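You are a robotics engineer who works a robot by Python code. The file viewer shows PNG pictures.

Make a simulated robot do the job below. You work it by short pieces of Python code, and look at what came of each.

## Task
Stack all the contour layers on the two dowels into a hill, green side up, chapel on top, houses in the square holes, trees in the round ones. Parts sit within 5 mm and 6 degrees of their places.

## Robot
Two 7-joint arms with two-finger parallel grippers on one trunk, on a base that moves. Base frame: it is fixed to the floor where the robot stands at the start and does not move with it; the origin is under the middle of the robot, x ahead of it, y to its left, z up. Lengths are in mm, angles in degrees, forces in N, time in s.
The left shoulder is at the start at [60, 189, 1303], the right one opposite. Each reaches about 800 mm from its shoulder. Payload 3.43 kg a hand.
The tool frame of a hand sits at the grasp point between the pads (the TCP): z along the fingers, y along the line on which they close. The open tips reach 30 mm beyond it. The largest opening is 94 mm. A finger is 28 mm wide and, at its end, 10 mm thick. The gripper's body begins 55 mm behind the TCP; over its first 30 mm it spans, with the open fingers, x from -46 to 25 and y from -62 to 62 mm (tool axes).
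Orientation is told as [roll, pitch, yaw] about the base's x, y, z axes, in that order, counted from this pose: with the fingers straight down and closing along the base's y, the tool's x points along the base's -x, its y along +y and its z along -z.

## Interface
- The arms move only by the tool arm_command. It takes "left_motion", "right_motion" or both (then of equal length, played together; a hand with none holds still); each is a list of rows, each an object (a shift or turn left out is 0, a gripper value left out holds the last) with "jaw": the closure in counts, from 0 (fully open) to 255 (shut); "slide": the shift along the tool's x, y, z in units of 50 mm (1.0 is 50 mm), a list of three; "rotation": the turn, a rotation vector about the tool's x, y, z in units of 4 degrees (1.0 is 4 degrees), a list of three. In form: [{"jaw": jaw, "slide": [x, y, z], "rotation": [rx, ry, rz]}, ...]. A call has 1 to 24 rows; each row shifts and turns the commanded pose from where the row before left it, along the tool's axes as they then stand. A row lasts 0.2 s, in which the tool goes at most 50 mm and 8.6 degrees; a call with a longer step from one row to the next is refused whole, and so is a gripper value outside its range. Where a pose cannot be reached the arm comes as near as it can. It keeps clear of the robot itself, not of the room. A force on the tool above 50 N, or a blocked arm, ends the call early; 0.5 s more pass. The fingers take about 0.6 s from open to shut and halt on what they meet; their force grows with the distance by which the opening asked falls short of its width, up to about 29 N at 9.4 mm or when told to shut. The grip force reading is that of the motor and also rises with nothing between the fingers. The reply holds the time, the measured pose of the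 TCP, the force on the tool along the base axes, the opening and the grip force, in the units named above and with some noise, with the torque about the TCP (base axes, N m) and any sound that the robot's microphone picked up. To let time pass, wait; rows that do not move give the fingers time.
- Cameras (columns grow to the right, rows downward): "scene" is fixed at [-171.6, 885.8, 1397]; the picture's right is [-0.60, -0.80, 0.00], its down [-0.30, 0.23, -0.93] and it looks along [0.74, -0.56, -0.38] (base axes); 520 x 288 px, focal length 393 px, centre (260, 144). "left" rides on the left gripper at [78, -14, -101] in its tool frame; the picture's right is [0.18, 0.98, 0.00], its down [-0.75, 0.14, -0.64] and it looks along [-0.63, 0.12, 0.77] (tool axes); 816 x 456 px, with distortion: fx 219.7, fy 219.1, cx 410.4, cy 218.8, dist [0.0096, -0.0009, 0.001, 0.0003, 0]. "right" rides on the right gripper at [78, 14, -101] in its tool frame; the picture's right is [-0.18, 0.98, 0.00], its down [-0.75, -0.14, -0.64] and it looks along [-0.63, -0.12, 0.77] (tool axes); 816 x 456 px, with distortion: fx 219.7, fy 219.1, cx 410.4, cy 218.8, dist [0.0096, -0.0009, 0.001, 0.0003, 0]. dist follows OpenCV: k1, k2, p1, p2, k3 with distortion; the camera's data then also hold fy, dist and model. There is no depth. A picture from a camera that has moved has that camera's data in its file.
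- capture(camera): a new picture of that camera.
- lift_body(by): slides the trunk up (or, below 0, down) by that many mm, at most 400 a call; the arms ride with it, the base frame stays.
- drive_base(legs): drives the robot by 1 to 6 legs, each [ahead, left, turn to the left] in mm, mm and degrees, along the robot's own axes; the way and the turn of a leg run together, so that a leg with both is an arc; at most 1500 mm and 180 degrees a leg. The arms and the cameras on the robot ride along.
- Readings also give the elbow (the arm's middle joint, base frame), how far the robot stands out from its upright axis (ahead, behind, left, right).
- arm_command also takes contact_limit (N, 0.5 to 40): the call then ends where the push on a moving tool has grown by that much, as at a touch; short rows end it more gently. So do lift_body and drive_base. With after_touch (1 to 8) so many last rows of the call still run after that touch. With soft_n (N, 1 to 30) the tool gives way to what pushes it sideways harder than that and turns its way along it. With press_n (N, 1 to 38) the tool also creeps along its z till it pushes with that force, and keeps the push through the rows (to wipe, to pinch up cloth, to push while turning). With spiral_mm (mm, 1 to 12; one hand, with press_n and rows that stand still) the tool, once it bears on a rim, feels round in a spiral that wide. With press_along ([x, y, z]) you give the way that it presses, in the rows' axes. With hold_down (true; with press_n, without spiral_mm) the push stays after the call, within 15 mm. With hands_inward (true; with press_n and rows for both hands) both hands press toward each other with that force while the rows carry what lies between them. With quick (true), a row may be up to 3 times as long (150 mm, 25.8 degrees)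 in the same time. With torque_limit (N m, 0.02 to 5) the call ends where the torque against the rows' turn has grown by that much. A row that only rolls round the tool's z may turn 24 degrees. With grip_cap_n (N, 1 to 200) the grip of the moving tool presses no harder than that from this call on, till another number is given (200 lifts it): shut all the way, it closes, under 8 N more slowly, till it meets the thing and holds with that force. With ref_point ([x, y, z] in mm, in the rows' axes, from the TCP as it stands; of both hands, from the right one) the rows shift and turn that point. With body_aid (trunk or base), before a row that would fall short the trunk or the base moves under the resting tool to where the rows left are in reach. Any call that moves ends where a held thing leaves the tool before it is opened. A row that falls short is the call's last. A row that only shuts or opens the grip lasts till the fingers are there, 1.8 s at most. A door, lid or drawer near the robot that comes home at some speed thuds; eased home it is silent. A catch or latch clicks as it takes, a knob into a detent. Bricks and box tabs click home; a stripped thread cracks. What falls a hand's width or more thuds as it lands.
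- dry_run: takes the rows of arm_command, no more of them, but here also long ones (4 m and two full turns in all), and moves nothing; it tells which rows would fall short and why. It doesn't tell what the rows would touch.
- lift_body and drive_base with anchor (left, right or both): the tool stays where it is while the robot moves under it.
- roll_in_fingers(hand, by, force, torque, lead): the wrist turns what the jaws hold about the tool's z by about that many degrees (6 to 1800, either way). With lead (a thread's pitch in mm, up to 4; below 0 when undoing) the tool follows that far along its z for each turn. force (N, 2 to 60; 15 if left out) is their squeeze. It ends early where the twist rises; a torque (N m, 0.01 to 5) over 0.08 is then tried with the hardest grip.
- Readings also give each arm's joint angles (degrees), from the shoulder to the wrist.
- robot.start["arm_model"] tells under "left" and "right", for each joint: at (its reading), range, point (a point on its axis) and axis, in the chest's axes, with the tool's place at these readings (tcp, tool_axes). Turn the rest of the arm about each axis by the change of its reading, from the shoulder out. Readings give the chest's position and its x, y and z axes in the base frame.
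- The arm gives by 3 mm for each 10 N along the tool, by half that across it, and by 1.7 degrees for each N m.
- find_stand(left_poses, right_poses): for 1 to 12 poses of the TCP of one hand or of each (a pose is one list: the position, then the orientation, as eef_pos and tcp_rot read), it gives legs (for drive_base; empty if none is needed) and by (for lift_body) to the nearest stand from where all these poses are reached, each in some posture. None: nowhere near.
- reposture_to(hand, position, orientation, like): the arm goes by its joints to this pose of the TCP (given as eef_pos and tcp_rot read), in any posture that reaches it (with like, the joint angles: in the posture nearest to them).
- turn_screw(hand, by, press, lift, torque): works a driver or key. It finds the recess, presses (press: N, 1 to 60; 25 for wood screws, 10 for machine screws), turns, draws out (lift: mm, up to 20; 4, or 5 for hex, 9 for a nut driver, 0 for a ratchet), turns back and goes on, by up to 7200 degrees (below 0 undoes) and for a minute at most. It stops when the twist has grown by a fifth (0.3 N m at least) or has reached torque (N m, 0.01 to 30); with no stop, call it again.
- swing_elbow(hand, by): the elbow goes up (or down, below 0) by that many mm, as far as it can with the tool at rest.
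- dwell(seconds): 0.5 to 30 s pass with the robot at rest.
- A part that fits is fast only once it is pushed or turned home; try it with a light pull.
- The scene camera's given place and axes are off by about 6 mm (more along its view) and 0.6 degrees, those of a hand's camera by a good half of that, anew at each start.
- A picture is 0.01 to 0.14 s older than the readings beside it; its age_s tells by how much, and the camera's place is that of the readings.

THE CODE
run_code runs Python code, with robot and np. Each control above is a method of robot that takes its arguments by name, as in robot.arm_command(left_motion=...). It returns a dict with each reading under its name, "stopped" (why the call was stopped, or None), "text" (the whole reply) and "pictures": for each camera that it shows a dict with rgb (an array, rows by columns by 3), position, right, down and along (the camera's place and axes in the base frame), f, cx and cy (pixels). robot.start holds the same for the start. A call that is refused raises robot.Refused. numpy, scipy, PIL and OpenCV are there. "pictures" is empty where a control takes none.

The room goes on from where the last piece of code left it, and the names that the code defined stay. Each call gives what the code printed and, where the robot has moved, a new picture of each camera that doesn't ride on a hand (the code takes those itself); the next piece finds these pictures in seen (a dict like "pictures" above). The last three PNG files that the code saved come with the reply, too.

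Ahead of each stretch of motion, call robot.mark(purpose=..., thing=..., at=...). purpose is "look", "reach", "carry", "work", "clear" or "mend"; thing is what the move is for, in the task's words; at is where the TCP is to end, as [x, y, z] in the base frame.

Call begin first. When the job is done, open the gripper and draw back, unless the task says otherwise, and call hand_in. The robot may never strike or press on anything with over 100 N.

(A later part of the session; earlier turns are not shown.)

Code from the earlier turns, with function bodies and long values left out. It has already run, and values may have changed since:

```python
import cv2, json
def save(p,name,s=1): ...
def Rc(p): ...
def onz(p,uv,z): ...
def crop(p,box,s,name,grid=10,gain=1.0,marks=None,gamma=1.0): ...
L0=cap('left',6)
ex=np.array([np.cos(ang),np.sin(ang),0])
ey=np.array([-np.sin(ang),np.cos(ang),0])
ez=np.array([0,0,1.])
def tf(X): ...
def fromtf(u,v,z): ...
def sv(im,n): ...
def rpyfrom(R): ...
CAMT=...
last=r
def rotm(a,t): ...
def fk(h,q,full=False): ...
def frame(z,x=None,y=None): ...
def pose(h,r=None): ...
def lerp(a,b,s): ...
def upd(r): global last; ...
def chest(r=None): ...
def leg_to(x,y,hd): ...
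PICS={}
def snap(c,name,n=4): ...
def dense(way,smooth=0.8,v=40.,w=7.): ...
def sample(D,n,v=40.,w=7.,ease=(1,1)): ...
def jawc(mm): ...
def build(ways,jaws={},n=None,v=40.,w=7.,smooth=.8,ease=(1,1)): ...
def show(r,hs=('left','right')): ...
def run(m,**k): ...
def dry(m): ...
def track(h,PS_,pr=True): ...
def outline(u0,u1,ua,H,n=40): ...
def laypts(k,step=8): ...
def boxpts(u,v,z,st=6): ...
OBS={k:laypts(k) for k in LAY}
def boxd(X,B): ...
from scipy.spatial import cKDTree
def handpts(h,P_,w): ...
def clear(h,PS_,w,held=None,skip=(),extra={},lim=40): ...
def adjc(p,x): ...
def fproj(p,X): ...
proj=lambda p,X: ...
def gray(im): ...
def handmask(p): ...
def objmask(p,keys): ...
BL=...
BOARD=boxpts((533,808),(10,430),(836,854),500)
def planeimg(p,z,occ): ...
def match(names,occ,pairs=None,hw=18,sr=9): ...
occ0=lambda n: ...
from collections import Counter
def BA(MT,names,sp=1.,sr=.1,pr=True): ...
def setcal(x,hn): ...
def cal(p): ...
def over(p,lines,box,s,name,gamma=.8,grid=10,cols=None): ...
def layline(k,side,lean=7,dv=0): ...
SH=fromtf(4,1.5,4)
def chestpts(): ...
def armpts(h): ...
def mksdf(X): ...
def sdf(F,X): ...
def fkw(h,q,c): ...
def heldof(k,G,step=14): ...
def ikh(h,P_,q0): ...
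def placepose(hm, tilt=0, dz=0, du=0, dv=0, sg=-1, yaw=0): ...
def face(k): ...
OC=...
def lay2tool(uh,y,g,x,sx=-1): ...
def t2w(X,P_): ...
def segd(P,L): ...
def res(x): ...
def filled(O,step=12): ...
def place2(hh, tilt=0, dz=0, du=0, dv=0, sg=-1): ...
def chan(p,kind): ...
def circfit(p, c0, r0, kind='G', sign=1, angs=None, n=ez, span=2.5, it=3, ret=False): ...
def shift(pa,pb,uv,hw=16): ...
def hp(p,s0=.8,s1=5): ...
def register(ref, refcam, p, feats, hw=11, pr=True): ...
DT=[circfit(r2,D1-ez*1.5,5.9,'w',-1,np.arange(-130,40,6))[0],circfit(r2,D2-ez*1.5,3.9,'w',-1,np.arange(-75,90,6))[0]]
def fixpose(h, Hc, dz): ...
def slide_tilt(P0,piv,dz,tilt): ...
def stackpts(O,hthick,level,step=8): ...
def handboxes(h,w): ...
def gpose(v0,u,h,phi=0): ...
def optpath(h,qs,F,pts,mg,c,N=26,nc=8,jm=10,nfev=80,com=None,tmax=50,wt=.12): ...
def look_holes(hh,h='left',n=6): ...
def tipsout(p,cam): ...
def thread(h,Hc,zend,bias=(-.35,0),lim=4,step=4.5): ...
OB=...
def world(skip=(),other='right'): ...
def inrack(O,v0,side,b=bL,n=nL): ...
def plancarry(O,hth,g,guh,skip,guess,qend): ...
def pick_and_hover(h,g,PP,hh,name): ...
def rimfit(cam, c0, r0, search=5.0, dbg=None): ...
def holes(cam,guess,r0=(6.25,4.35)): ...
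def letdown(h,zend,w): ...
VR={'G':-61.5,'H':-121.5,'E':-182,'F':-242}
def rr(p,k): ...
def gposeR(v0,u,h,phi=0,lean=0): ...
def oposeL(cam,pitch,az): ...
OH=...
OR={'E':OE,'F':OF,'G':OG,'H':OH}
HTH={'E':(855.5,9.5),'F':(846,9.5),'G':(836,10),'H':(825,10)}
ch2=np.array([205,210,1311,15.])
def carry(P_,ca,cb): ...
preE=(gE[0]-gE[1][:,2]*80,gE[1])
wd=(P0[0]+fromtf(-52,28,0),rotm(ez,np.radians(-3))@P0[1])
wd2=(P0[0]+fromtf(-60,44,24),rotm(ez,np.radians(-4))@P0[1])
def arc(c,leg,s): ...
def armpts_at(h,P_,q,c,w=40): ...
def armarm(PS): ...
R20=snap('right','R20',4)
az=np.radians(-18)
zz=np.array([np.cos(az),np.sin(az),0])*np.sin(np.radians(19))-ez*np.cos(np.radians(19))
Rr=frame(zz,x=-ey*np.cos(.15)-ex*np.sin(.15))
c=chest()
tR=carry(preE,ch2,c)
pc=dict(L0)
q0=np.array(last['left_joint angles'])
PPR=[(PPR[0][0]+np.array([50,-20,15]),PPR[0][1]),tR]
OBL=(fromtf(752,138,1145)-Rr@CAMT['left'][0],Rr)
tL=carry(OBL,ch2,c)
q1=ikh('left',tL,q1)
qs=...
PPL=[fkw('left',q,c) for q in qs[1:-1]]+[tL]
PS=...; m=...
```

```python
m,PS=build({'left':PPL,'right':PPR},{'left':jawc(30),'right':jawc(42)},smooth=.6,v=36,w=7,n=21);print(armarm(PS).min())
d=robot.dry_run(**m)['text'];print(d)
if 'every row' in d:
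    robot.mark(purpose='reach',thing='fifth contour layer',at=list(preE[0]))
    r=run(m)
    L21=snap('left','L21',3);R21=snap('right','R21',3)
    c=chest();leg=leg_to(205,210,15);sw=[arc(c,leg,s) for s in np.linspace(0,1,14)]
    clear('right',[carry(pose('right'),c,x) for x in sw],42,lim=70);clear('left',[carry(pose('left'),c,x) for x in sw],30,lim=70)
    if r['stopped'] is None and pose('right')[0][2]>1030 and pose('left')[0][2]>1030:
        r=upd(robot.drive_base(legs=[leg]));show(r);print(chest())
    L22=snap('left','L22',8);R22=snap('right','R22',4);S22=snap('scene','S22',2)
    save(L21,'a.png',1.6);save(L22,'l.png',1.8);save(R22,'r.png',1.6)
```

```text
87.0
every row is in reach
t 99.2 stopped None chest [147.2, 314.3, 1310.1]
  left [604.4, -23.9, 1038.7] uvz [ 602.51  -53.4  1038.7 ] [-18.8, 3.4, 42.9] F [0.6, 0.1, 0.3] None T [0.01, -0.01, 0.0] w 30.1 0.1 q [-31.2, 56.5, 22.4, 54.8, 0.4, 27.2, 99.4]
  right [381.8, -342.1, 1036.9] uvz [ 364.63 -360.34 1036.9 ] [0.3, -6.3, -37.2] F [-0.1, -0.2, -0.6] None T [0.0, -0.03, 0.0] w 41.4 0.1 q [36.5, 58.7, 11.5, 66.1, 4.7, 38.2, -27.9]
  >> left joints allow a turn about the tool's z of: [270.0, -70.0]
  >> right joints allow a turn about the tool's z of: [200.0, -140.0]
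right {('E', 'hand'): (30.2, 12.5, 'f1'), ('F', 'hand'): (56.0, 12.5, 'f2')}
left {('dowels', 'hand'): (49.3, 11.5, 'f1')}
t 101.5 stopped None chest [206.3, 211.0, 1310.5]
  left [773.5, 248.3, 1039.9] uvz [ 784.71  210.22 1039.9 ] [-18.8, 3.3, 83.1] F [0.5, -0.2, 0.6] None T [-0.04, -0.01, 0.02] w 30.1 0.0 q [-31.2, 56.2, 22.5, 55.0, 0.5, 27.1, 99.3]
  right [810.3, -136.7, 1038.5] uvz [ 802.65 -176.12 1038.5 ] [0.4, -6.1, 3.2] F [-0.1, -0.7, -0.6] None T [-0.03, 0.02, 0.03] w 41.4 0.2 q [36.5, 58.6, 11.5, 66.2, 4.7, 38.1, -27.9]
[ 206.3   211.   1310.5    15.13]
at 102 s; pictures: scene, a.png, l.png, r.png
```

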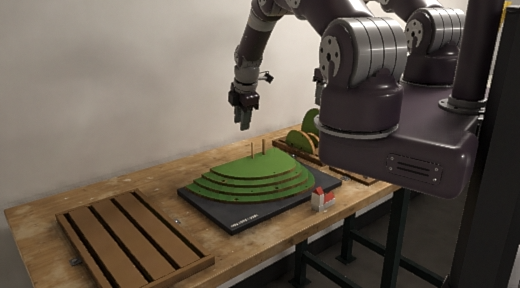

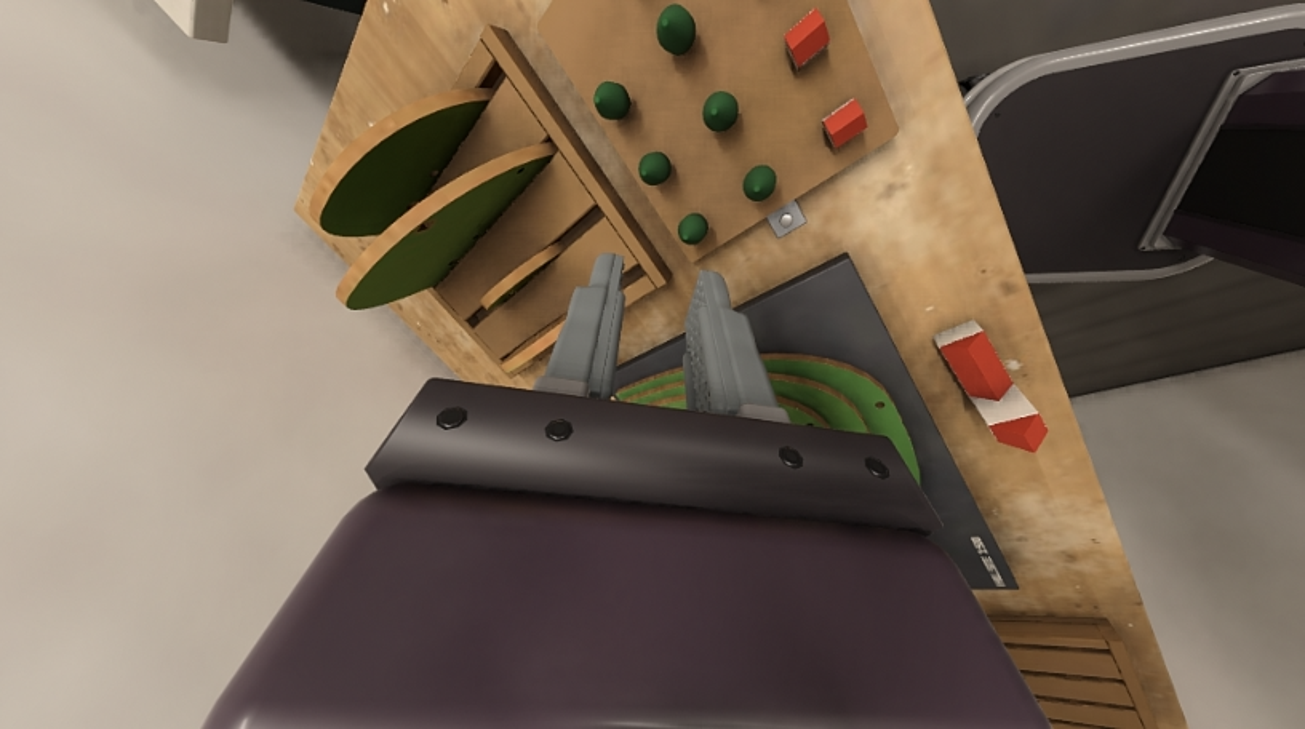

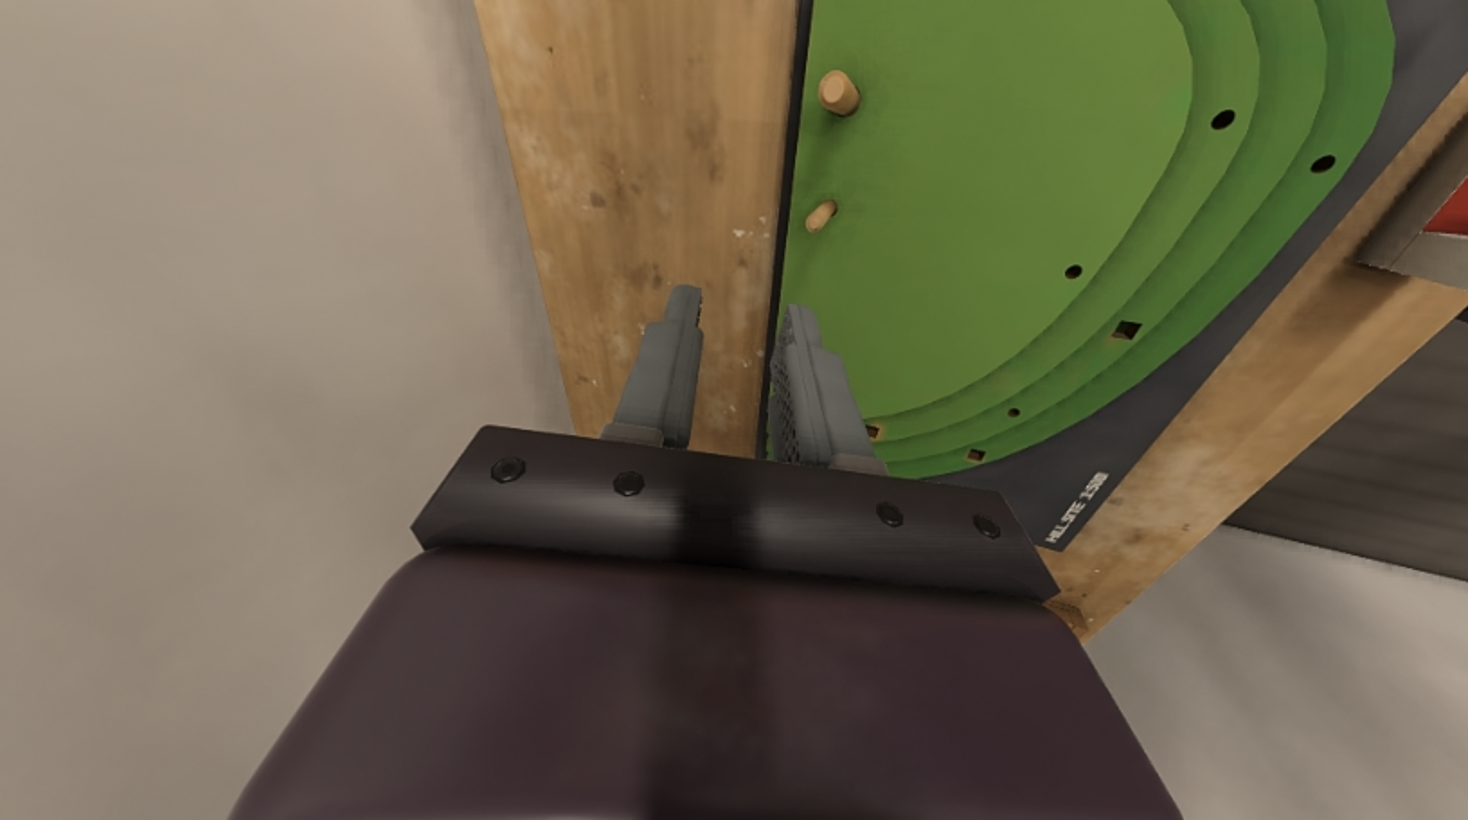

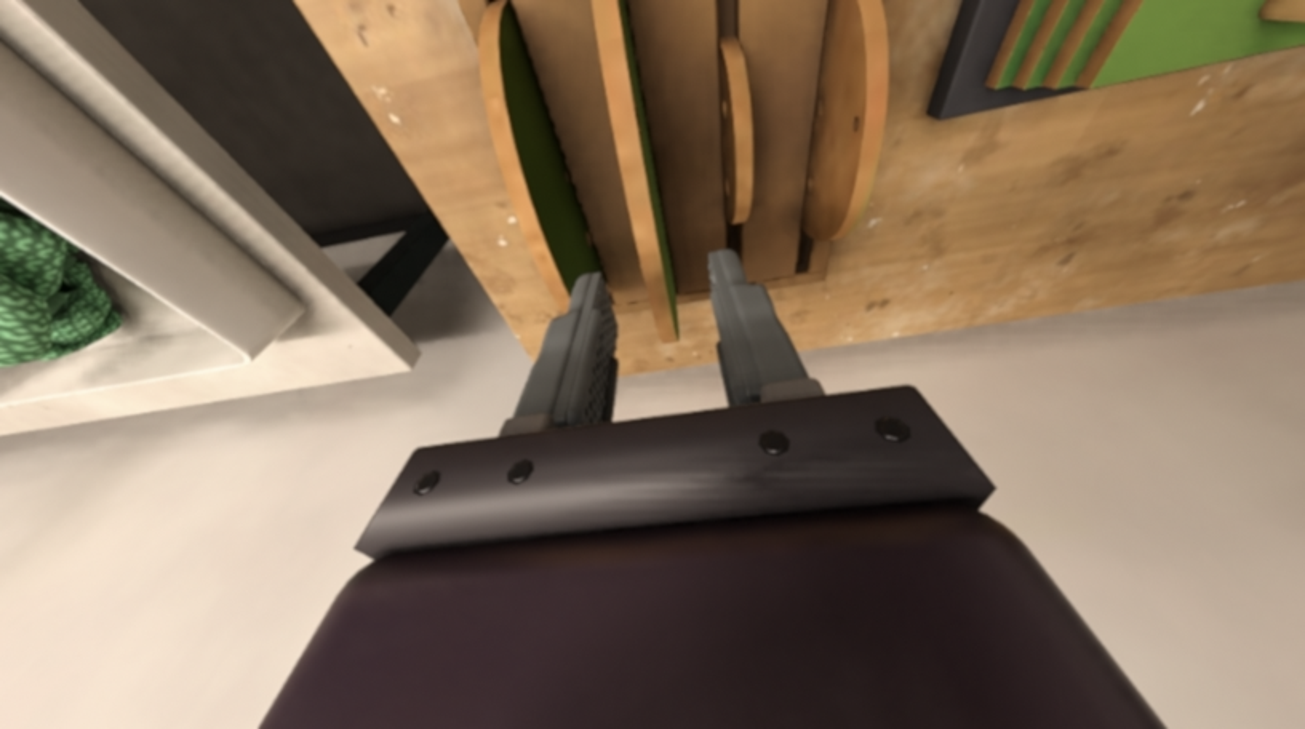

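```python
HILL=np.vstack([stackpts(OC,(592,12),0,30),stackpts(OC,(592,12),1,30),stackpts(OB,(624,10),4,30),stackpts(OH,(825,10),0,30)*0+fromtf(778,150,955)])
LAY0={k:laypts(k,30)+fromtf(2,0,3) for k in 'ABCD'};LAY0.update({k:OBS[k][::5] for k in 'EFGH'})
for k in BL: BL[k]=np.vstack([BL[k],BL[k]+SH])
BOARD=np.vstack([BOARD,BOARD+SH])
def occ(n):
    t=int(n[1:]);gone='' if t<3 else 'C' if t<13 else 'CD' if t<17 else 'CDA' if t<19 else 'CDAB'
    return list(BL.values())+[v for k,v in LAY0.items() if k not in gone]+([HILL] if t>=3 else [])
names=['S0','L0','R0','L1','R1','L2','R2','L12','L16','L18','L21','R21','L22','R22']
_pi=planeimg
def match(names,occ,pairs=None,hw=18,sr=8,zs=(839,859)):
    out=[]
    for z in zs:
        I={n:planeimg(PICS[n],z,occ(n)+([BOARD] if z<845 else [])) for n in names}
        for i,a in enumerate(names):
            for b in names[i+1:]:
                if pairs and not pairs(a,b):continue
                ok=cv2.erode((I[a][1]&I[b][1]&(I[a][2]>.22)&(I[b][2]>.22)).astype(np.uint8),np.ones((2*hw+1,2*hw+1),np.uint8))
                for r_ in range(hw+sr,600-hw-sr,14):
                    for c_ in range(hw+sr,1215-hw-sr,22):
                        if not ok[r_,c_]:continue
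                        C=cv2.matchTemplate(I[b][0][r_-hw-sr:r_+hw+sr+1,c_-hw-sr:c_+hw+sr+1],I[a][0][r_-hw:r_+hw+1,c_-hw:c_+hw+1],cv2.TM_CCOEFF_NORMED)
                        k=np.unravel_index(C.argmax(),C.shape)
                        if C[k]<.75 or min(k)==0 or max(k)==2*sr:continue
                        Z=C[k[0]-1:k[0]+2,k[1]-1:k[1]+2];H=np.array([[Z[0,1]+Z[2,1]-2*Z[1,1],(Z[2,2]+Z[0,0]-Z[0,2]-Z[2,0])/4],[0,Z[1,0]+Z[1,2]-2*Z[1,1]]]);H[1,0]=H[0,1]
                        if np.linalg.eigvalsh(-H).min()<.02:continue
                        d=np.array(k)-sr-np.linalg.solve(H,[(Z[2,1]-Z[0,1])/2,(Z[1,2]-Z[1,0])/2])
                        out.append((a,b,z,proj(cal(PICS[a]),fromtf(440+r_,-370+c_,z))[0],proj(cal(PICS[b]),fromtf(440+r_+d[0],-370+c_+d[1],z))[0]))
    return out
MT=match(names,occ);print(len(MT),Counter([m[0] for m in MT]+[m[1] for m in MT]))
x,hn=BA(MT,names,1.,.12)
crop(L22,(430,25,500,140),10,'a.png',grid=5)
```

```text
3427 Counter({'L2': 1004, 'L18': 997, 'L12': 906, 'L16': 901, 'R22': 720, 'L1': 555, 'L22': 491, 'R2': 471, 'R1': 243, 'R0': 186, 'L0': 132, 'S0': 116, 'L21': 97, 'R21': 35})
cost 233.92451410894088 rms 0.3078825638745327
[[ 0.22  1.81 -0.8  -0.11  0.05 -0.23]
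 [-1.25  2.44  4.07  0.06  0.1   0.37]
 [-0.17 -9.35  3.48  0.43 -0.18  0.16]] [839.89 859.77]
['L0', 'R0', 'L1', 'R1', 'L2', 'R2', 'L12', 'L16', 'L18', 'L21', 'R21', 'L22', 'R22']
[[-0.58 -1.4  -0.41 -0.19  0.11 -0.02]
 [ 0.09  0.65  0.14  0.05 -0.01  0.13]
 [ 0.83  0.53 -0.66 -0.03 -0.03 -0.02]
 [ 0.87  0.35 -0.68  0.07  0.02 -0.02]
 [-0.86  1.48  0.25  0.08  0.05 -0.05]
 [-0.32 -1.55  0.23 -0.01  0.14 -0.03]
 [-0.14 -0.32  0.07  0.01  0.01  0.06]
 [-1.17 -0.43 -0.6   0.02 -0.09  0.04]
 [ 0.17  0.26  0.32 -0.01 -0.1  -0.01]
 [ 0.94 -0.71  1.02 -0.   -0.03  0.04]
 [-1.07  0.26 -0.16 -0.03 -0.06  0.02]
 [ 0.74  1.26 -0.    0.04  0.11 -0.08]
 [ 0.12  0.    1.   -0.06 -0.04 -0.02]]
sd [0.92 1.46 1.94 0.05 0.07 0.07 0.99 1.56 2.01 0.07 0.08 0.08 1.97 2.4  1.88 0.06 0.09 0.04 2.44 2.43]
at 102 s; pictures: a.png
```

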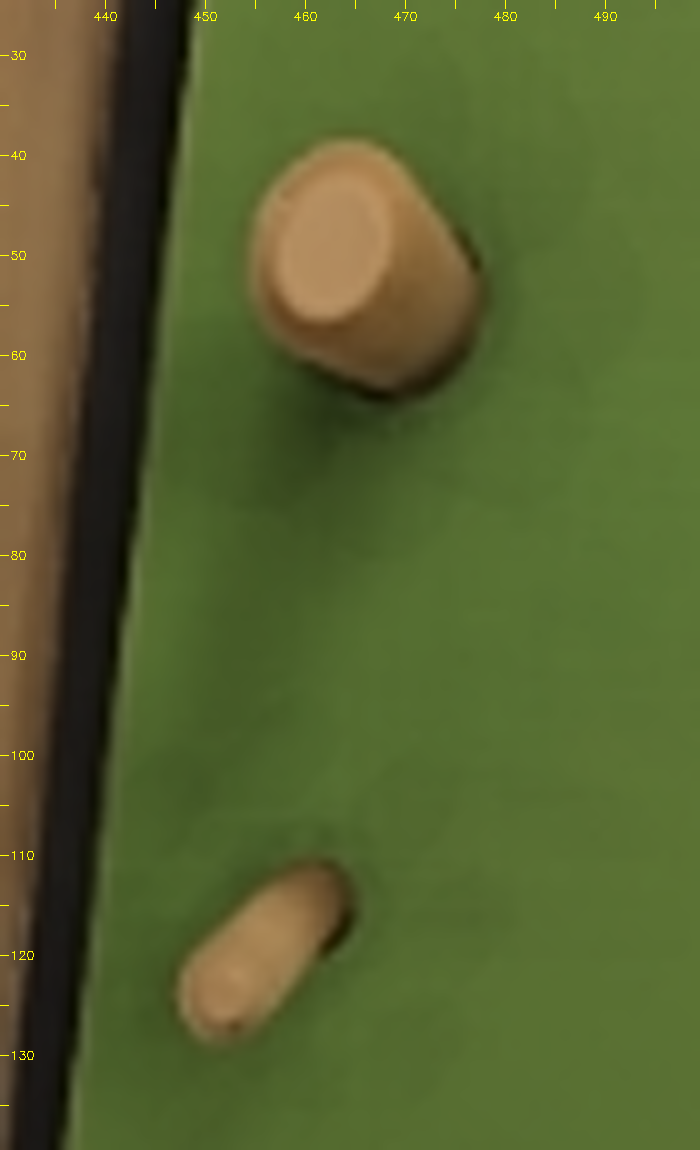

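```python
setcal(x,hn);l22=cal(L22)
for zt in (952,953.):
    a1=circfit(l22,onz(l22,(463,49),zt)[0],4,'y',-1,span=1.2)
    a2=circfit(l22,onz(l22,(463,49.5),zt-3)[0],6,'gr',1,np.arange(-110,80,6),span=1.2)
    b2=circfit(l22,onz(l22,(452,123),zt-3)[0],4,'gr',1,np.arange(-30,135,6),span=1.2)
    print(zt,[(tf(a[0])[0],round(a[1],2),round(a[2],2)) for a in (a1,a2,b2)],np.linalg.norm(a2[0]-b2[0]))
r22=cal(R22)
over(r22,[inrack(OR[k],VR[k],s,ez,ey) for k in 'EFGH' for s in(-5,5)],(280,0,580,240),4.5,'a.png')
```

```text
952 [(array([778.78, 127.77, 952.  ]), np.float64(3.97), np.float64(0.17)), (array([778.97, 127.81, 949.  ]), np.float64(5.97), np.float64(0.04)), (array([779.38, 176.15, 949.  ]), np.float64(3.76), np.float64(0.03))] 48.33771609946298
953.0 [(array([778.65, 127.85, 953.  ]), np.float64(3.95), np.float64(0.16)), (array([778.84, 127.89, 950.  ]), np.float64(5.94), np.float64(0.04)), (array([779.25, 175.98, 950.  ]), np.float64(3.74), np.float64(0.03))] 48.09444528732727
at 102 s; pictures: a.png
```

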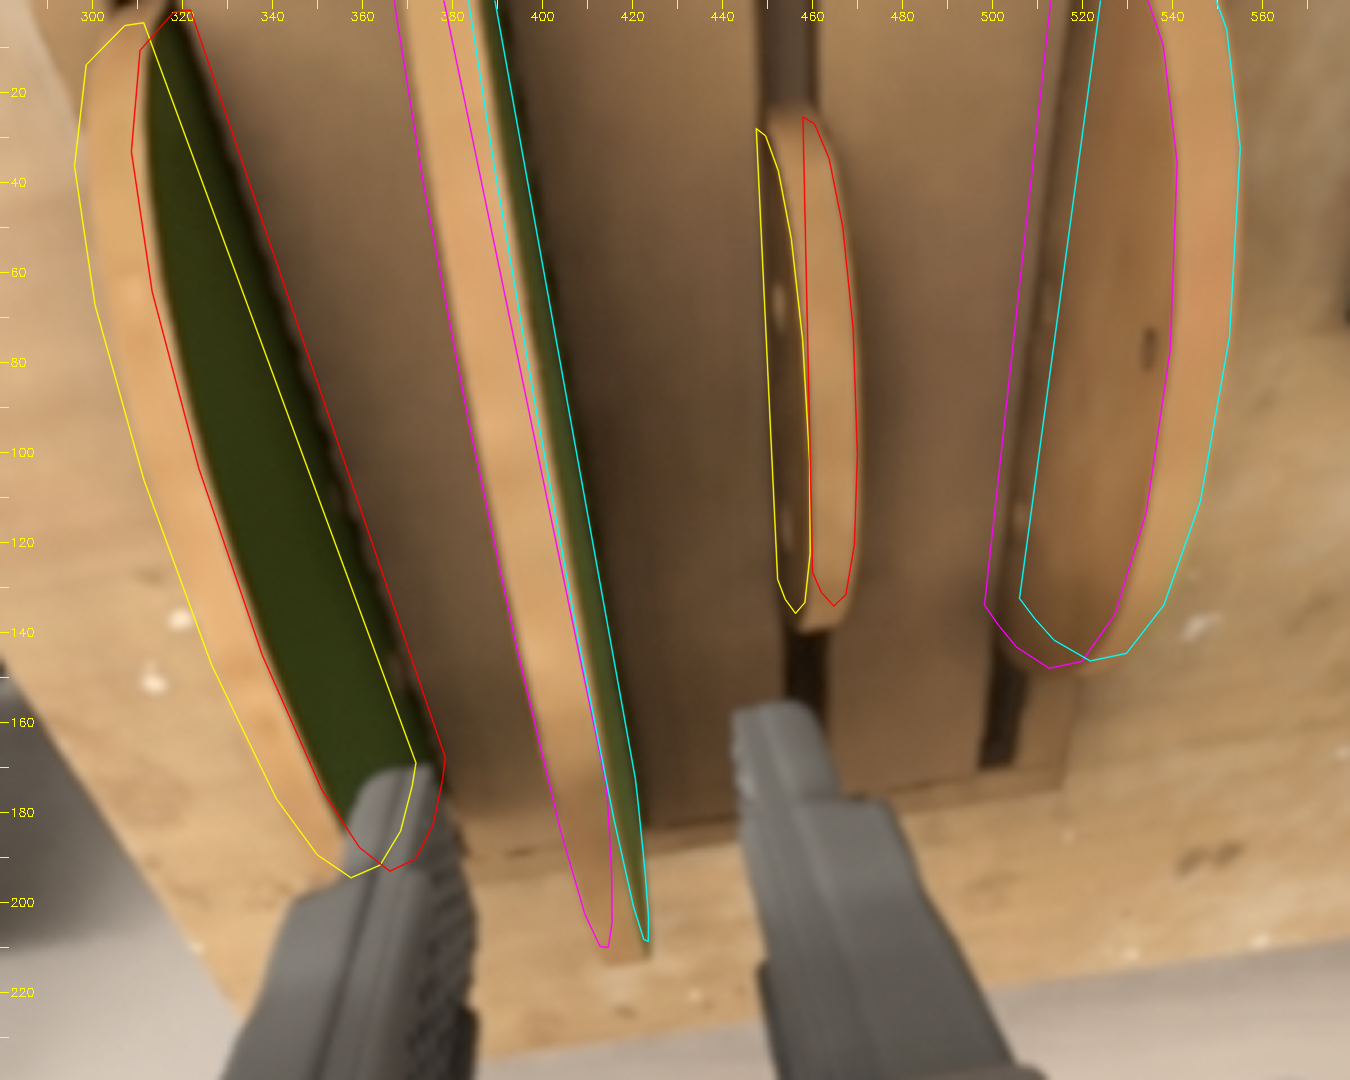

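```python
ZT=953.3;VR={'G':-61.3,'H':-121.3,'E':-181,'F':-240.6}
DT=[circfit(l22,onz(l22,(463,49.5),ZT-3)[0],6,'gr',1,np.arange(-110,80,6),span=1.2)[0],circfit(l22,onz(l22,(452,123),ZT-3)[0],4,'gr',1,np.arange(-30,135,6),span=1.2)[0]]
SP=np.linalg.norm(DT[0]-DT[1]);print(SP,tf(np.array(DT)));D1=DT[0]+ez*3;D2=DT[1]+ez*3
OBSH='left';REF=L22;REFC=l22;BOX=(420,15,500,150)
FE=[(306,28,840),(331,110,840),(345,104,840),(392,78,840),(410,130,840),(423,125,840),(356,152,840),(325,211,840),(405,226,840),(298,88,840),(385,58,840),(679,66,890),(735,91,870),(596,151,900),(626,183,880),(563,229,880),(542,253,870),(600,282,860),(590,298,860),(757,147,840),(620,280,840),(660,292,840)]
def fixpose(h,Hc,dz,ky=1.):
    P_=pose(h);a=Hc[1]-Hc[0];b=DT[1]-DT[0];yw=np.arctan2(np.cross(a,b)[2],a@b)*ky;Rz=rotm(ez,yw)
    tgt=(DT[0]+DT[1])/2;tgt[2]=ZT+dz+10
    print('yaw fix',round(np.degrees(yw),2),'shift',tf(tgt-Hc.mean(0))[0])
    return tgt+Rz@(P_[0]-Hc.mean(0)),Rz@P_[1]
def hubclear(h,P_,q):
    c=chest();Rz=rotm(ez,np.radians(c[3]));_,_,pts,axs=fk(h,q,True);w=P_[0]-P_[1][:,2]*205;a=Rz@axs[5];X=OBS['chapel']-w
    t=X@a;rr_=np.linalg.norm(X-np.outer(t,a),axis=1);d=np.hypot(np.maximum(abs(t)-43,0),np.maximum(rr_-35,0)).min()
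    Y=(OBS['chapel']-P_[0])@P_[1];d2=np.hypot(np.maximum(np.hypot(Y[:,0],Y[:,1])-38,0),np.maximum(0,np.maximum(Y[:,2]+100,-205-Y[:,2]))).min()
    return round(d,1),round(d2,1)
def plancarryR(k,g,guess,qend,tilt=0):
    O=OR[k];H=(np.vstack([inrack(filled(O,10),VR[k],s,ez,ey) for s in(-5,5)])-g[0])@g[1]
    hh=(inrack(np.array([HTH[k],(HTH[k][0]-48,HTH[k][1])]),VR[k],0,ez,ey)-g[0])@g[1]
    hov=place2(hh,tilt,15,0,0,sg=1);F=world([k],'left');up=(g[0]+ez*40,g[1]);q0=ikh('right',up,last['right_joint angles']);q1=ikh('right',hov,qend)
    low=place2(hh,tilt,-14,0,0,sg=1);print('low',tf(low[0]),'hub, wrist to chapel',hubclear('right',low,ikh('right',low,q1)));clear('right',[low],14,skip=[k,'chapel'],extra={'larm':armpts('left')},lim=30)
    mp=np.vstack([H,handpts('right',(np.zeros(3),np.eye(3)),14)[::5]])
    Q,PP,dd=optpath('right',[q0]+guess+[q1],F,mp,32,chest(),N=26,nc=9)
    print(np.c_[Q,[tf(a[0])[0] for a in PP],dd].round(0))
    mm,PS=build({'right':[g]+PP},smooth=0.2,n=24);dry(mm)
    clear('right',PP,14,H,skip=[k],extra={'larm':armpts('left'),'chest':chestpts()},lim=50)
    return H,hh,hov,PP
gE=gposeR(VR['E'],787,96,25)
HE,hE,hov,PP=plancarryR('E',gE,[[30,45,30,75,5,5,-10],[18,35,42,85,2,-20,12],[0,35,52,85,15,-50,45],[-20,48,58,75,45,-75,70]],[-38,70,58,55,70,-90,95])
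```

```text
48.0191637864035 [[778.8  127.91 950.3 ]
 [779.21 175.93 950.3 ]]
low [[692.89 197.16 944.3 ]] hub, wrist to chapel (np.float64(55.1), np.float64(63.4))
right {('hill1', 'hand'): (27.3, 0.0, 'body'), ('hill2', 'hand'): (17.3, 0.0, 'body'), ('hill3', 'hand'): (7.3, 0.0, 'body'), ('hill4', 'hand'): (6.6, 0.0, 'body')}
[[  41.   45.   41.   63.   56.   14.  -81.  787. -181.  995.   26.]
 [  38.   45.   38.   62.   29.   18.  -51.  797. -173. 1013.   36.]
 [  36.   45.   35.   63.   14.   19.  -31.  805. -166. 1029.   39.]
 [  33.   44.   33.   66.    7.   19.  -19.  813. -153. 1042.   40.]
 [  31.   42.   32.   69.    4.   16.  -11.  821. -137. 1053.   44.]
 [  29.   41.   32.   71.    2.   12.   -3.  828. -122. 1062.   46.]
 [  27.   39.   32.   74.    0.    8.    4.  835. -108. 1069.   35.]
 [  25.   38.   33.   76.   -1.    2.   11.  842.  -94. 1075.   31.]
 [  24.   36.   35.   78.   -1.   -5.   18.  848.  -77. 1078.   32.]
 [  22.   36.   37.   79.   -0.  -13.   23.  853.  -58. 1078.   49.]
 [  19.   35.   39.   81.    2.  -21.   27.  855.  -38. 1076.   44.]
 [  17.   35.   42.   82.    4.  -29.   31.  853.  -18. 1072.   45.]
 [  14.   36.   45.   82.    7.  -37.   36.  848.    1. 1065.   39.]
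 [  11.   37.   47.   83.    9.  -44.   40.  840.   18. 1058.   34.]
 [   8.   38.   49.   83.   11.  -50.   46.  830.   35. 1049.   32.]
 [   6.   39.   51.   82.   13.  -55.   51.  819.   49. 1040.   31.]
 [   3.   41.   53.   82.   16.  -60.   57.  809.   61. 1031.   30.]
 [   0.   42.   54.   81.   20.  -64.   61.  801.   69. 1025.   31.]
 [  -3.   45.   55.   79.   26.  -68.   64.  794.   74. 1020.   28.]
 [  -6.   47.   55.   77.   33.  -71.   66.  788.   77. 1017.   26.]
 [ -10.   50.   55.   74.   41.  -74.   69.  780.   82. 1013.   27.]
 [ -15.   54.   55.   71.   49.  -78.   71.  770.   92. 1008.   25.]
 [ -20.   58.   55.   66.   57.  -81.   74.  757.  108. 1000.   21.]
 [ -26.   63.   54.   62.   65.  -84.   78.  740.  131.  991.   18.]
 [ -33.   68.   53.   56.   72.  -86.   82.  719.  160.  982.   16.]
 [ -41.   73.   51.   51.   78.  -89.   85.  693.  197.  973.   13.]]
24 rows: every row is in reach
right {('H', 'held'): (39.2, 2.5), ('F', 'hand'): (40.6, 0.0, 'f2'), ('dowels', 'hand'): (15.5, 23.0, 'f2'), ('table', 'held'): (46.1, 0.0), ('racks', 'held'): (25.1, 0.0), ('hill2', 'hand'): (46.3, 25.0, 'body'), ('hill3', 'hand'): (36.3, 25.0, 'body'), ('hill4', 'hand'): (27.1, 25.0, 'body'), ('larm', 'hand'): (25.8, 19.0, 'cam'), ('G', 'held'): (31.8, 7.5), ('wall', 'held'): (44.7, 10.5), ('dowels', 'held'): (14.3, 25.0), ('larm', 'held'): (19.5, 22.5)}
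at 102 s; pictures: scene
```

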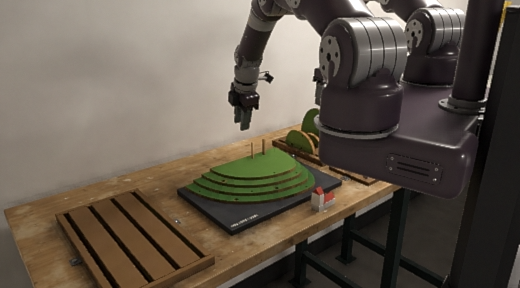

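```python
for k,u,h,phi in [('E',800,100,0),('E',795,99,8),('E',780,95,8),('E',780,95,12),('F',795,75,8),('F',780,70,10),('G',805,52,0),('G',800,51,8),('H',801,53,0)]:
    g=gposeR(VR[k],u,h,phi);hh=(inrack(np.array([HTH[k],(HTH[k][0]-48,HTH[k][1])]),VR[k],0,ez,ey)-g[0])@g[1]
    low=place2(hh,0,-14 if k!='H' else -6,sg=1);q=ikh('right',low,[-38,70,58,55,70,-90,95])
    print(k,u,phi,ikh('right',g,last['right_joint angles']).round(0),tf(low[0]).round(0),q.round(0),hubclear('right',low,q))
```

```text
E 800 0 [ 36.  76.   7.  52.  -0.  44. -23.] [[689. 184. 944.]] [-30.  74.  61.  53.  44. -96.  96.] (np.float64(5.1), np.float64(1.3))
E 795 8 [ 37.  69.  13.  62.   7.  30. -31.] [[690. 189. 944.]] [-35.  76.  58.  51.  56. -93.  94.] (np.float64(7.8), np.float64(12.3))
E 780 8 [ 38.  66.  15.  65.   8.  26. -32.] [[694. 204. 944.]] [-37.  76.  56.  50.  58. -91.  92.] (np.float64(7.6), np.float64(23.1))
E 780 12 [ 39.  64.  18.  67.  15.  21. -40.] [[694. 204. 944.]] [-38.  77.  54.  49.  63. -90.  90.] (np.float64(18.8), np.float64(33.6))
F 795 8 [ 43.  80.   8.  49.   7.  37. -36.] [[714. 179. 944.]] [-30.  76.  57.  50.  51. -92.  92.] (np.float64(6.2), np.float64(12.1))
F 780 10 [ 44.  76.  11.  55.  11.  30. -41.] [[719. 194. 944.]] [-33.  78.  54.  48.  55. -90.  90.] (np.float64(7.6), np.float64(26.1))
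G 805 0 [ 23.  77.  11.  56.  -0.  35. -10.] [[737. 159. 944.]] [-19.  75.  58.  51.  32. -94.  93.] (np.float64(15.6), np.float64(26.1))
G 800 8 [ 23.  71.  17.  64.   4.  20. -15.] [[738. 164. 944.]] [-24.  77.  55.  49.  45. -91.  91.] (np.float64(15.9), np.float64(28.3))
H 801 0 [ 29.  80.   9.  53.  -0.  38. -17.] [[736. 152. 952.]] [-18.  73.  60.  53.  31. -95.  93.] (np.float64(20.8), np.float64(31.5))
at 102 s; pictures: none, as the robot has not moved
```

```python
def plancarryR(k,g,guess,qend,tilt=0,dzl=-14,hd=15):
    O=OR[k];H=(np.vstack([inrack(filled(O,10),VR[k],s,ez,ey) for s in(-5,5)])-g[0])@g[1]
    hh=(inrack(np.array([HTH[k],(HTH[k][0]-48,HTH[k][1])]),VR[k],0,ez,ey)-g[0])@g[1]
    hov=place2(hh,tilt,hd,0,0,sg=1);near=place2(hh,tilt,hd+10,-45,-35,sg=1)
    F=np.minimum(world([k],'left'),mksdf(boxpts((880,880),(0,300),(850,1300),8)));up=(g[0]+ez*38,g[1]);q0=ikh('right',up,last['right_joint angles']);q1=ikh('right',near,qend)
    low=place2(hh,tilt,dzl,0,0,sg=1);print('low',tf(low[0]),'hub, wrist to chapel',hubclear('right',low,ikh('right',low,q1)));clear('right',[low],14,skip=[k,'chapel'],extra={'larm':armpts('left')},lim=30)
    mp=np.vstack([H,handpts('right',(np.zeros(3),np.eye(3)),14)[::5]])
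    Q,PP,dd=optpath('right',[q0]+guess+[q1],F,mp,34,chest(),N=24,nc=8)
    print(np.c_[Q,[tf(a[0])[0] for a in PP],dd].round(0));PP=PP+[hov]
    mm,PS=build({'right':[g]+PP},smooth=0.2,n=24);dry(mm)
    clear('right',PS['right'][3:],14,H,skip=[k],extra={'larm':armpts('left'),'chest':chestpts()},lim=50)
    return H,hh,hov,PP
gE=gposeR(VR['E'],780,95,14)
HE,hE,hov,PP=plancarryR('E',gE,[[30,42,25,90,5,10,-20],[18,32,42,98,2,-25,10],[2,34,54,95,15,-58,45],[-16,48,60,80,40,-82,75]],[-34,70,60,58,60,-93,95])
```

```text
low [[693.95 204.15 944.3 ]] hub, wrist to chapel (np.float64(25.4), np.float64(39.1))
right {('hill1', 'hand'): (27.3, 0.0, 'body'), ('hill2', 'hand'): (17.3, 0.0, 'body'), ('hill3', 'hand'): (7.3, 0.0, 'body'), ('hill4', 'hand'): (9.1, 0.0, 'body')}
[[  39.   57.   19.   73.   18.   20.  -43.  780. -181.  992.   24.]
 [  37.   53.   20.   75.   10.   19.  -26.  783. -171. 1011.   39.]
 [  35.   49.   21.   78.    4.   17.  -12.  784. -159. 1029.   34.]
 [  33.   45.   22.   82.    1.   13.   -1.  785. -146. 1045.   38.]
 [  31.   41.   23.   86.   -0.    9.    9.  784. -132. 1058.   46.]
 [  30.   38.   25.   90.   -1.    4.   17.  784. -119. 1066.   37.]
 [  28.   35.   27.   92.   -1.   -2.   25.  784. -106. 1071.   34.]
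 [  27.   33.   30.   94.   -0.   -9.   31.  784.  -93. 1073.   34.]
 [  25.   31.   34.   96.    1.  -17.   38.  784.  -80. 1073.   35.]
 [  23.   30.   37.   97.    3.  -24.   43.  781.  -67. 1073.   43.]
 [  21.   29.   40.   99.    6.  -32.   48.  777.  -55. 1071.   52.]
 [  19.   28.   43.  101.    9.  -40.   52.  771.  -43. 1070.   48.]
 [  16.   29.   45.  101.   12.  -47.   56.  764.  -32. 1068.   44.]
 [  13.   29.   47.  102.   17.  -54.   60.  758.  -22. 1066.   43.]
 [   9.   31.   50.  101.   22.  -60.   64.  753.  -12. 1063.   41.]
 [   5.   33.   52.   98.   28.  -66.   68.  749.   -3. 1060.   37.]
 [   1.   36.   54.   95.   34.  -72.   72.  745.    8. 1054.   34.]
 [  -4.   39.   56.   91.   40.  -76.   76.  739.   21. 1048.   34.]
 [  -9.   42.   58.   87.   46.  -80.   80.  731.   36. 1039.   34.]
 [ -14.   46.   59.   83.   51.  -83.   83.  721.   54. 1028.   39.]
 [ -19.   50.   61.   79.   55.  -85.   87.  709.   75. 1016.   31.]
 [ -26.   54.   62.   74.   60.  -87.   90.  694.  101. 1004.   22.]
 [ -33.   59.   63.   69.   64.  -90.   94.  676.  132.  992.   17.]
 [ -42.   64.   63.   62.   69.  -93.   99.  649.  169.  983.   18.]]
24 rows: every row is in reach
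right {('H', 'held'): (35.1, 2.5), ('F', 'hand'): (36.5, 0.0, 'f2b'), ('chapel', 'hand'): (28.2, 20.0, 'wrist2'), ('table', 'held'): (20.7, 0.0), ('racks', 'held'): (2.2, 0.0), ('hill2', 'hand'): (46.3, 21.0, 'body'), ('hill3', 'hand'): (36.3, 21.0, 'body'), ('hill4', 'hand'): (27.8, 21.0, 'body'), ('larm', 'hand'): (36.4, 15.0, 'cam'), ('F', 'held'): (47.4, 2.0), ('G', 'held'): (32.9, 6.5), ('dowels', 'held'): (14.3, 21.0), ('larm', 'held'): (17.5, 19.0)}
at 102 s; pictures: scene
```

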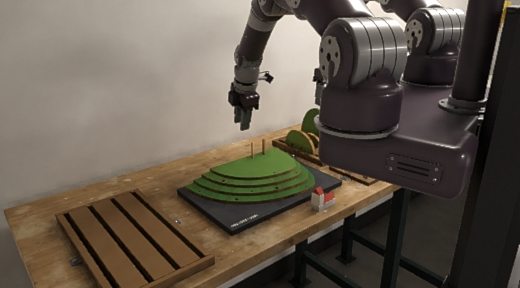

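```python
import inspect
NEAR=(-12,-45,5)
def plancarryR(k,g,guess,qend,tilt=0,dzl=-14,hd=15):
    O=OR[k];H=(np.vstack([inrack(filled(O,10),VR[k],s,ez,ey) for s in(-5,5)])-g[0])@g[1]
    hh=(inrack(np.array([HTH[k],(HTH[k][0]-48,HTH[k][1])]),VR[k],0,ez,ey)-g[0])@g[1]
    hov=place2(hh,tilt,hd,0,0,sg=1);near=place2(hh,tilt,hd+NEAR[2],NEAR[0],NEAR[1],sg=1)
    F=np.minimum(world([k],'left'),mksdf(boxpts((890,890),(0,300),(850,1300),8)));up=(g[0]+ez*38,g[1]);q0=ikh('right',up,last['right_joint angles']);q1=ikh('right',near,qend)
    low=place2(hh,tilt,dzl,0,0,sg=1);print('low',tf(low[0]),'hub, wrist to chapel',hubclear('right',low,ikh('right',low,q1)));clear('right',[low],14,skip=[k,'chapel'],extra={'larm':armpts('left')},lim=30)
    mp=np.vstack([H,handpts('right',(np.zeros(3),np.eye(3)),14)[::5]])
    Q,PP,dd=optpath('right',[q0]+guess+[q1],F,mp,34,chest(),N=24,nc=8)
    print(np.c_[Q,[tf(a[0])[0] for a in PP],dd].round(0)[::2]);PP=PP+[hov]
    mm,PS=build({'right':[g]+PP},smooth=0.2,n=24);d=robot.dry_run(**mm)['text'];print(d)
    clear('right',sample(dense(PP,.3),24),14,H,skip=[k],extra={'larm':armpts('left'),'chest':chestpts()},lim=50)
    return H,hh,hov,PP,('every row' in d and dd.min()>12)
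HE,hE,hov,PP,ok=plancarryR('E',gE,[[30,42,25,90,2,5,5],[22,30,40,98,4,-28,42],[6,33,52,98,25,-62,66],[-14,48,58,82,50,-82,82]],[-34,70,60,58,60,-93,95])
def pick_and_hover(h,g,PP,hh,name,via=None):
    robot.mark(purpose='reach',thing=name,at=list(g[0]))
    m,PS=build({h:([via] if via else [])+[g]},v=28,smooth=.5);m[h+'_motion']+=[dict(jaw=255)]
    r=run(m);print('planned',tf(g[0]))
    if r['stopped'] or not 11<r[h+'_grip_width']<16:return None
    PICS['grasp']=snap(h,'grasp',2)
    robot.mark(purpose='carry',thing=name,at=list(PP[-1][0]))
    m,PS=build({h:PP},smooth=.3,v=38,w=6.8);print(len(m[h+'_motion']))
    r=run(m);print(tf(PP[-1][0]),rpyfrom(PP[-1][1]))
    if r['stopped']:return None
    Hc,p=look_holes(hh,h);crop(p,BOX,6,'a.png',grid=5,gamma=.6)
    hh=(Hc-ez*5-pose(h)[0])@pose(h)[1];print('holes in tool',hh.round(1).tolist());tg=fixpose(h,Hc,4)
    if np.linalg.norm(tg[0]-pose(h)[0])<25:
        m,PS=build({h:[tg]},n=3);m[h+'_motion']+=[{}];r=run(m)
        Hc,p=look_holes(hh,h);crop(p,BOX,6,'b.png',grid=5,gamma=.6)
    return Hc
def holes(cam,guess,r0=(6.3,4.35)):
    z=guess[0][2];uv=proj(cam,guess)
    for it in range(3):
        dbg=[];H=[rimfit(cam,onz(cam,uv[i],z)[0],r0[i],11 if it==0 else 1.5,dbg) for i in range(2)];uv=proj(cam,[h[0] for h in H])
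        z=cam['position'][2]-(cam['position'][2]-z)*SP/np.linalg.norm(H[0][0]-H[1][0])
    Hc=onz(cam,uv,z);e=tf(Hc-np.array(DT))[:,:2];sv(np.hstack(dbg),'h.png')
    print('holes top z',round(z,1),'expected',round(guess[0][2],1),'r',[float(round(h[1],2)) for h in H],'fit',[float(round(h[2],2)) for h in H],'offset thick',e[0],'thin',e[1])
    assert abs(z-guess[0][2])<7,'height does not agree'
    return Hc
if ok: Hc=pick_and_hover('right',gE,PP,hE,'fifth contour layer',via=(gE[0]+ez*55+ex*8,lerp(pose('right'),gE,.4)[1]))
```

```text
low [[693.95 204.15 944.3 ]] hub, wrist to chapel (np.float64(25.4), np.float64(39.1))
right {('hill1', 'hand'): (27.3, 0.0, 'body'), ('hill2', 'hand'): (17.3, 0.0, 'body'), ('hill3', 'hand'): (7.3, 0.0, 'body'), ('hill4', 'hand'): (9.1, 0.0, 'body')}
[[  39.   57.   19.   73.   18.   20.  -43.  780. -181.  992.   24.]
 [  35.   49.   21.   79.    4.   15.  -15.  778. -163. 1021.   36.]
 [  33.   42.   24.   86.   -1.    8.    4.  773. -143. 1044.   38.]
 [  31.   36.   27.   94.   -1.   -2.   18.  767. -121. 1061.   36.]
 [  28.   31.   32.   99.    1.  -16.   29.  763.  -97. 1069.   34.]
 [  24.   29.   38.  102.    5.  -31.   38.  762.  -71. 1069.   36.]
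 [  18.   30.   45.  101.   12.  -47.   48.  761.  -43. 1062.   50.]
 [  10.   33.   51.   97.   21.  -61.   57.  759.  -17. 1053.   47.]
 [   1.   39.   55.   90.   33.  -72.   67.  755.    9. 1043.   35.]
 [  -8.   46.   58.   82.   44.  -80.   76.  746.   41. 1029.   34.]
 [ -17.   53.   60.   73.   52.  -85.   84.  729.   80. 1009.   31.]
 [ -28.   62.   61.   65.   59.  -90.   92.  702.  129.  987.   18.]]
every row is in reach
right {('H', 'held'): (34.7, 3.5), ('F', 'hand'): (40.7, 0.0, 'f2'), ('dowels', 'hand'): (37.1, 20.5, 'f2'), ('chapel', 'hand'): (26.4, 22.5, 'wrist2'), ('table', 'held'): (44.1, 0.0), ('racks', 'held'): (23.1, 0.0), ('hill2', 'hand'): (46.3, 24.0, 'body'), ('hill3', 'hand'): (36.3, 24.0, 'body'), ('hill4', 'hand'): (27.8, 24.0, 'body'), ('larm', 'hand'): (36.2, 18.0, 'cam'), ('F', 'held'): (43.2, 3.0), ('G', 'held'): (33.5, 9.0), ('dowels', 'held'): (14.3, 24.0), ('larm', 'held'): (18.5, 20.5)}
t 103.6 stopped None chest [206.7, 210.9, 1310.7]
  right [786.8, -144.6, 954.5] uvz [ 778.8  -182.86  954.5 ] [0.0, -14.0, 2.7] F [-1.7, 0.8, 2.2] None T [0.1, 0.09, -0.01] w 13.7 28.7 q [39.4, 61.3, 21.1, 68.3, 21.2, 17.6, -46.5]
  >> right joints allow a turn about the tool's z of: [220.0, -130.0]
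planned [[ 780. -181.  954.]]
25
t 110.1 stopped None chest [206.2, 212.7, 1304.9]
  right [683.9, 238.8, 970.3] uvz [694.75 205.11 970.3 ] [90.0, -0.1, -101.8] F [0.5, 0.9, -1.0] None T [0.03, 0.02, 0.02] w 13.6 29.6 q [-38.9, 72.5, 47.3, 63.7, 65.8, -91.5, 93.1]
  >> right joints allow a turn about the tool's z of: [80.0, -270.0]
[[693.95 204.15 973.3 ]] [  90.      0.   -101.69]
reg 13 [-0.43  0.02  1.06  0.03  0.    0.03] rms px 0.056
holes top z 974.9 expected 973.4 r [6.31, 4.28] fit [0.14, 0.07] offset thick [ 2.31 -2.26] thin [ 2.42 -2.26]
holes in tool [[-55.1, -0.5, 103.6], [-8.5, -0.4, 92.0]]
yaw fix 0.14 shift [-2.37  2.26 -7.62]
t 111.0 stopped None chest [206.2, 212.8, 1304.9]
  right [682.4, 239.6, 962.9] uvz [693.29 205.98 962.9 ] [90.0, -0.2, -101.8] F [0.4, 0.2, -0.4] None T [0.03, 0.0, 0.05] w 13.6 29.5 q [-39.4, 74.3, 46.8, 62.2, 66.3, -91.4, 92.9]
  >> right joints allow a turn about the tool's z of: [80.0, -270.0]
reg 15 [-0.49  0.04  1.09  0.03  0.01  0.03] rms px 0.112
holes top z 967.4 expected 965.6 r [6.29, 4.28] fit [0.12, 0.1] offset thick [ 0.41 -0.61] thin [ 0.53 -0.61]
at 111 s; pictures: scene, a.png, h.png, b.png
```

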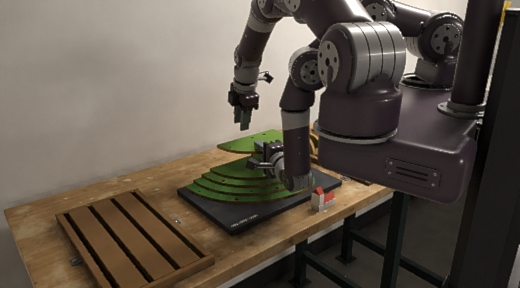

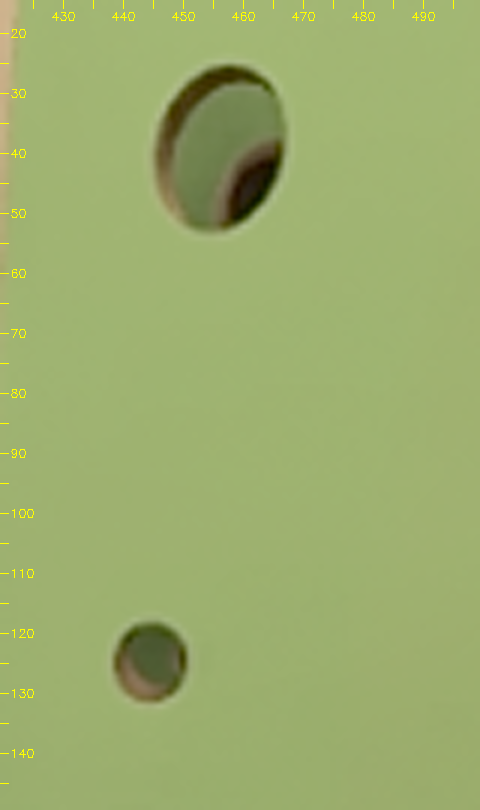

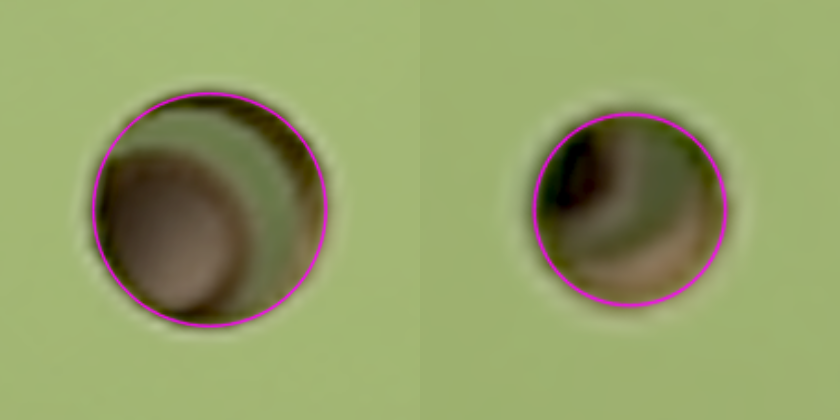

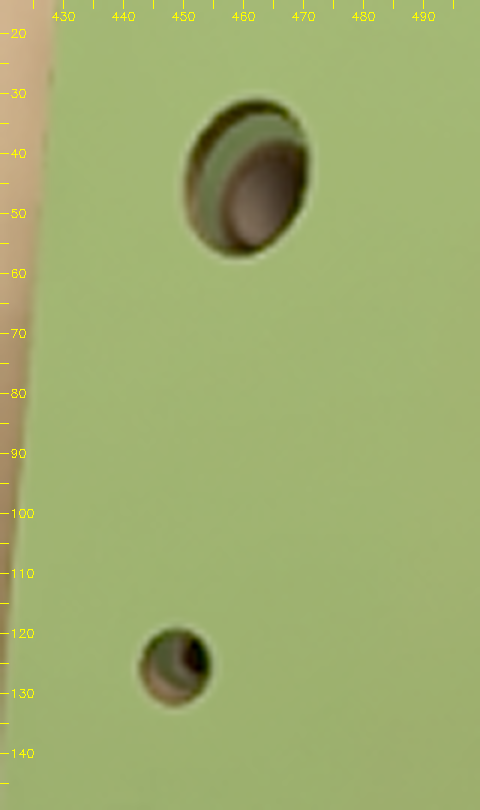

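```python
r,p,ok=thread('right',Hc,945,bias=(0,0))
crop(p,BOX,6,'a.png',grid=5,gamma=.6)
if ok and abs(pose('right')[0][2]-945)<5: r=letdown('right',945,52)
R23=snap('right','R23',2);L23=snap('left','L23',2);save(R23,'r.png',1.2);save(L23,'l.png',1.2)
```

```text
yaw fix 0.15 shift [-0.47  0.61 -1.1 ]
t 112.4 stopped stopped in row 5 (right hand): the force on the tool changed by as much as was asked; the commanded pose now lies on the row's line, as far along as the tool got chest [206.1, 212.7, 1304.9]
  right [682.0, 241.2, 955.8] uvz [692.97 207.6  955.8 ] [90.0, -0.1, -101.8] F [-0.4, 0.1, -0.3] None T [0.03, 0.04, 0.02] w 13.6 29.1 q [-39.6, 76.4, 46.1, 60.5, 66.5, -91.3, 92.7]
  >> right joints allow a turn about the tool's z of: [90.0, -270.0]
  >> stopped in row 5 (right hand): the force on the tool changed by as much as was asked; the commanded pose now lies on the row's line, as far along as the tool got
tips [array([131., 103.,  71.]), array([81., 62., 43.])]
at 112 s; pictures: scene, a.png, r.png, l.png
```

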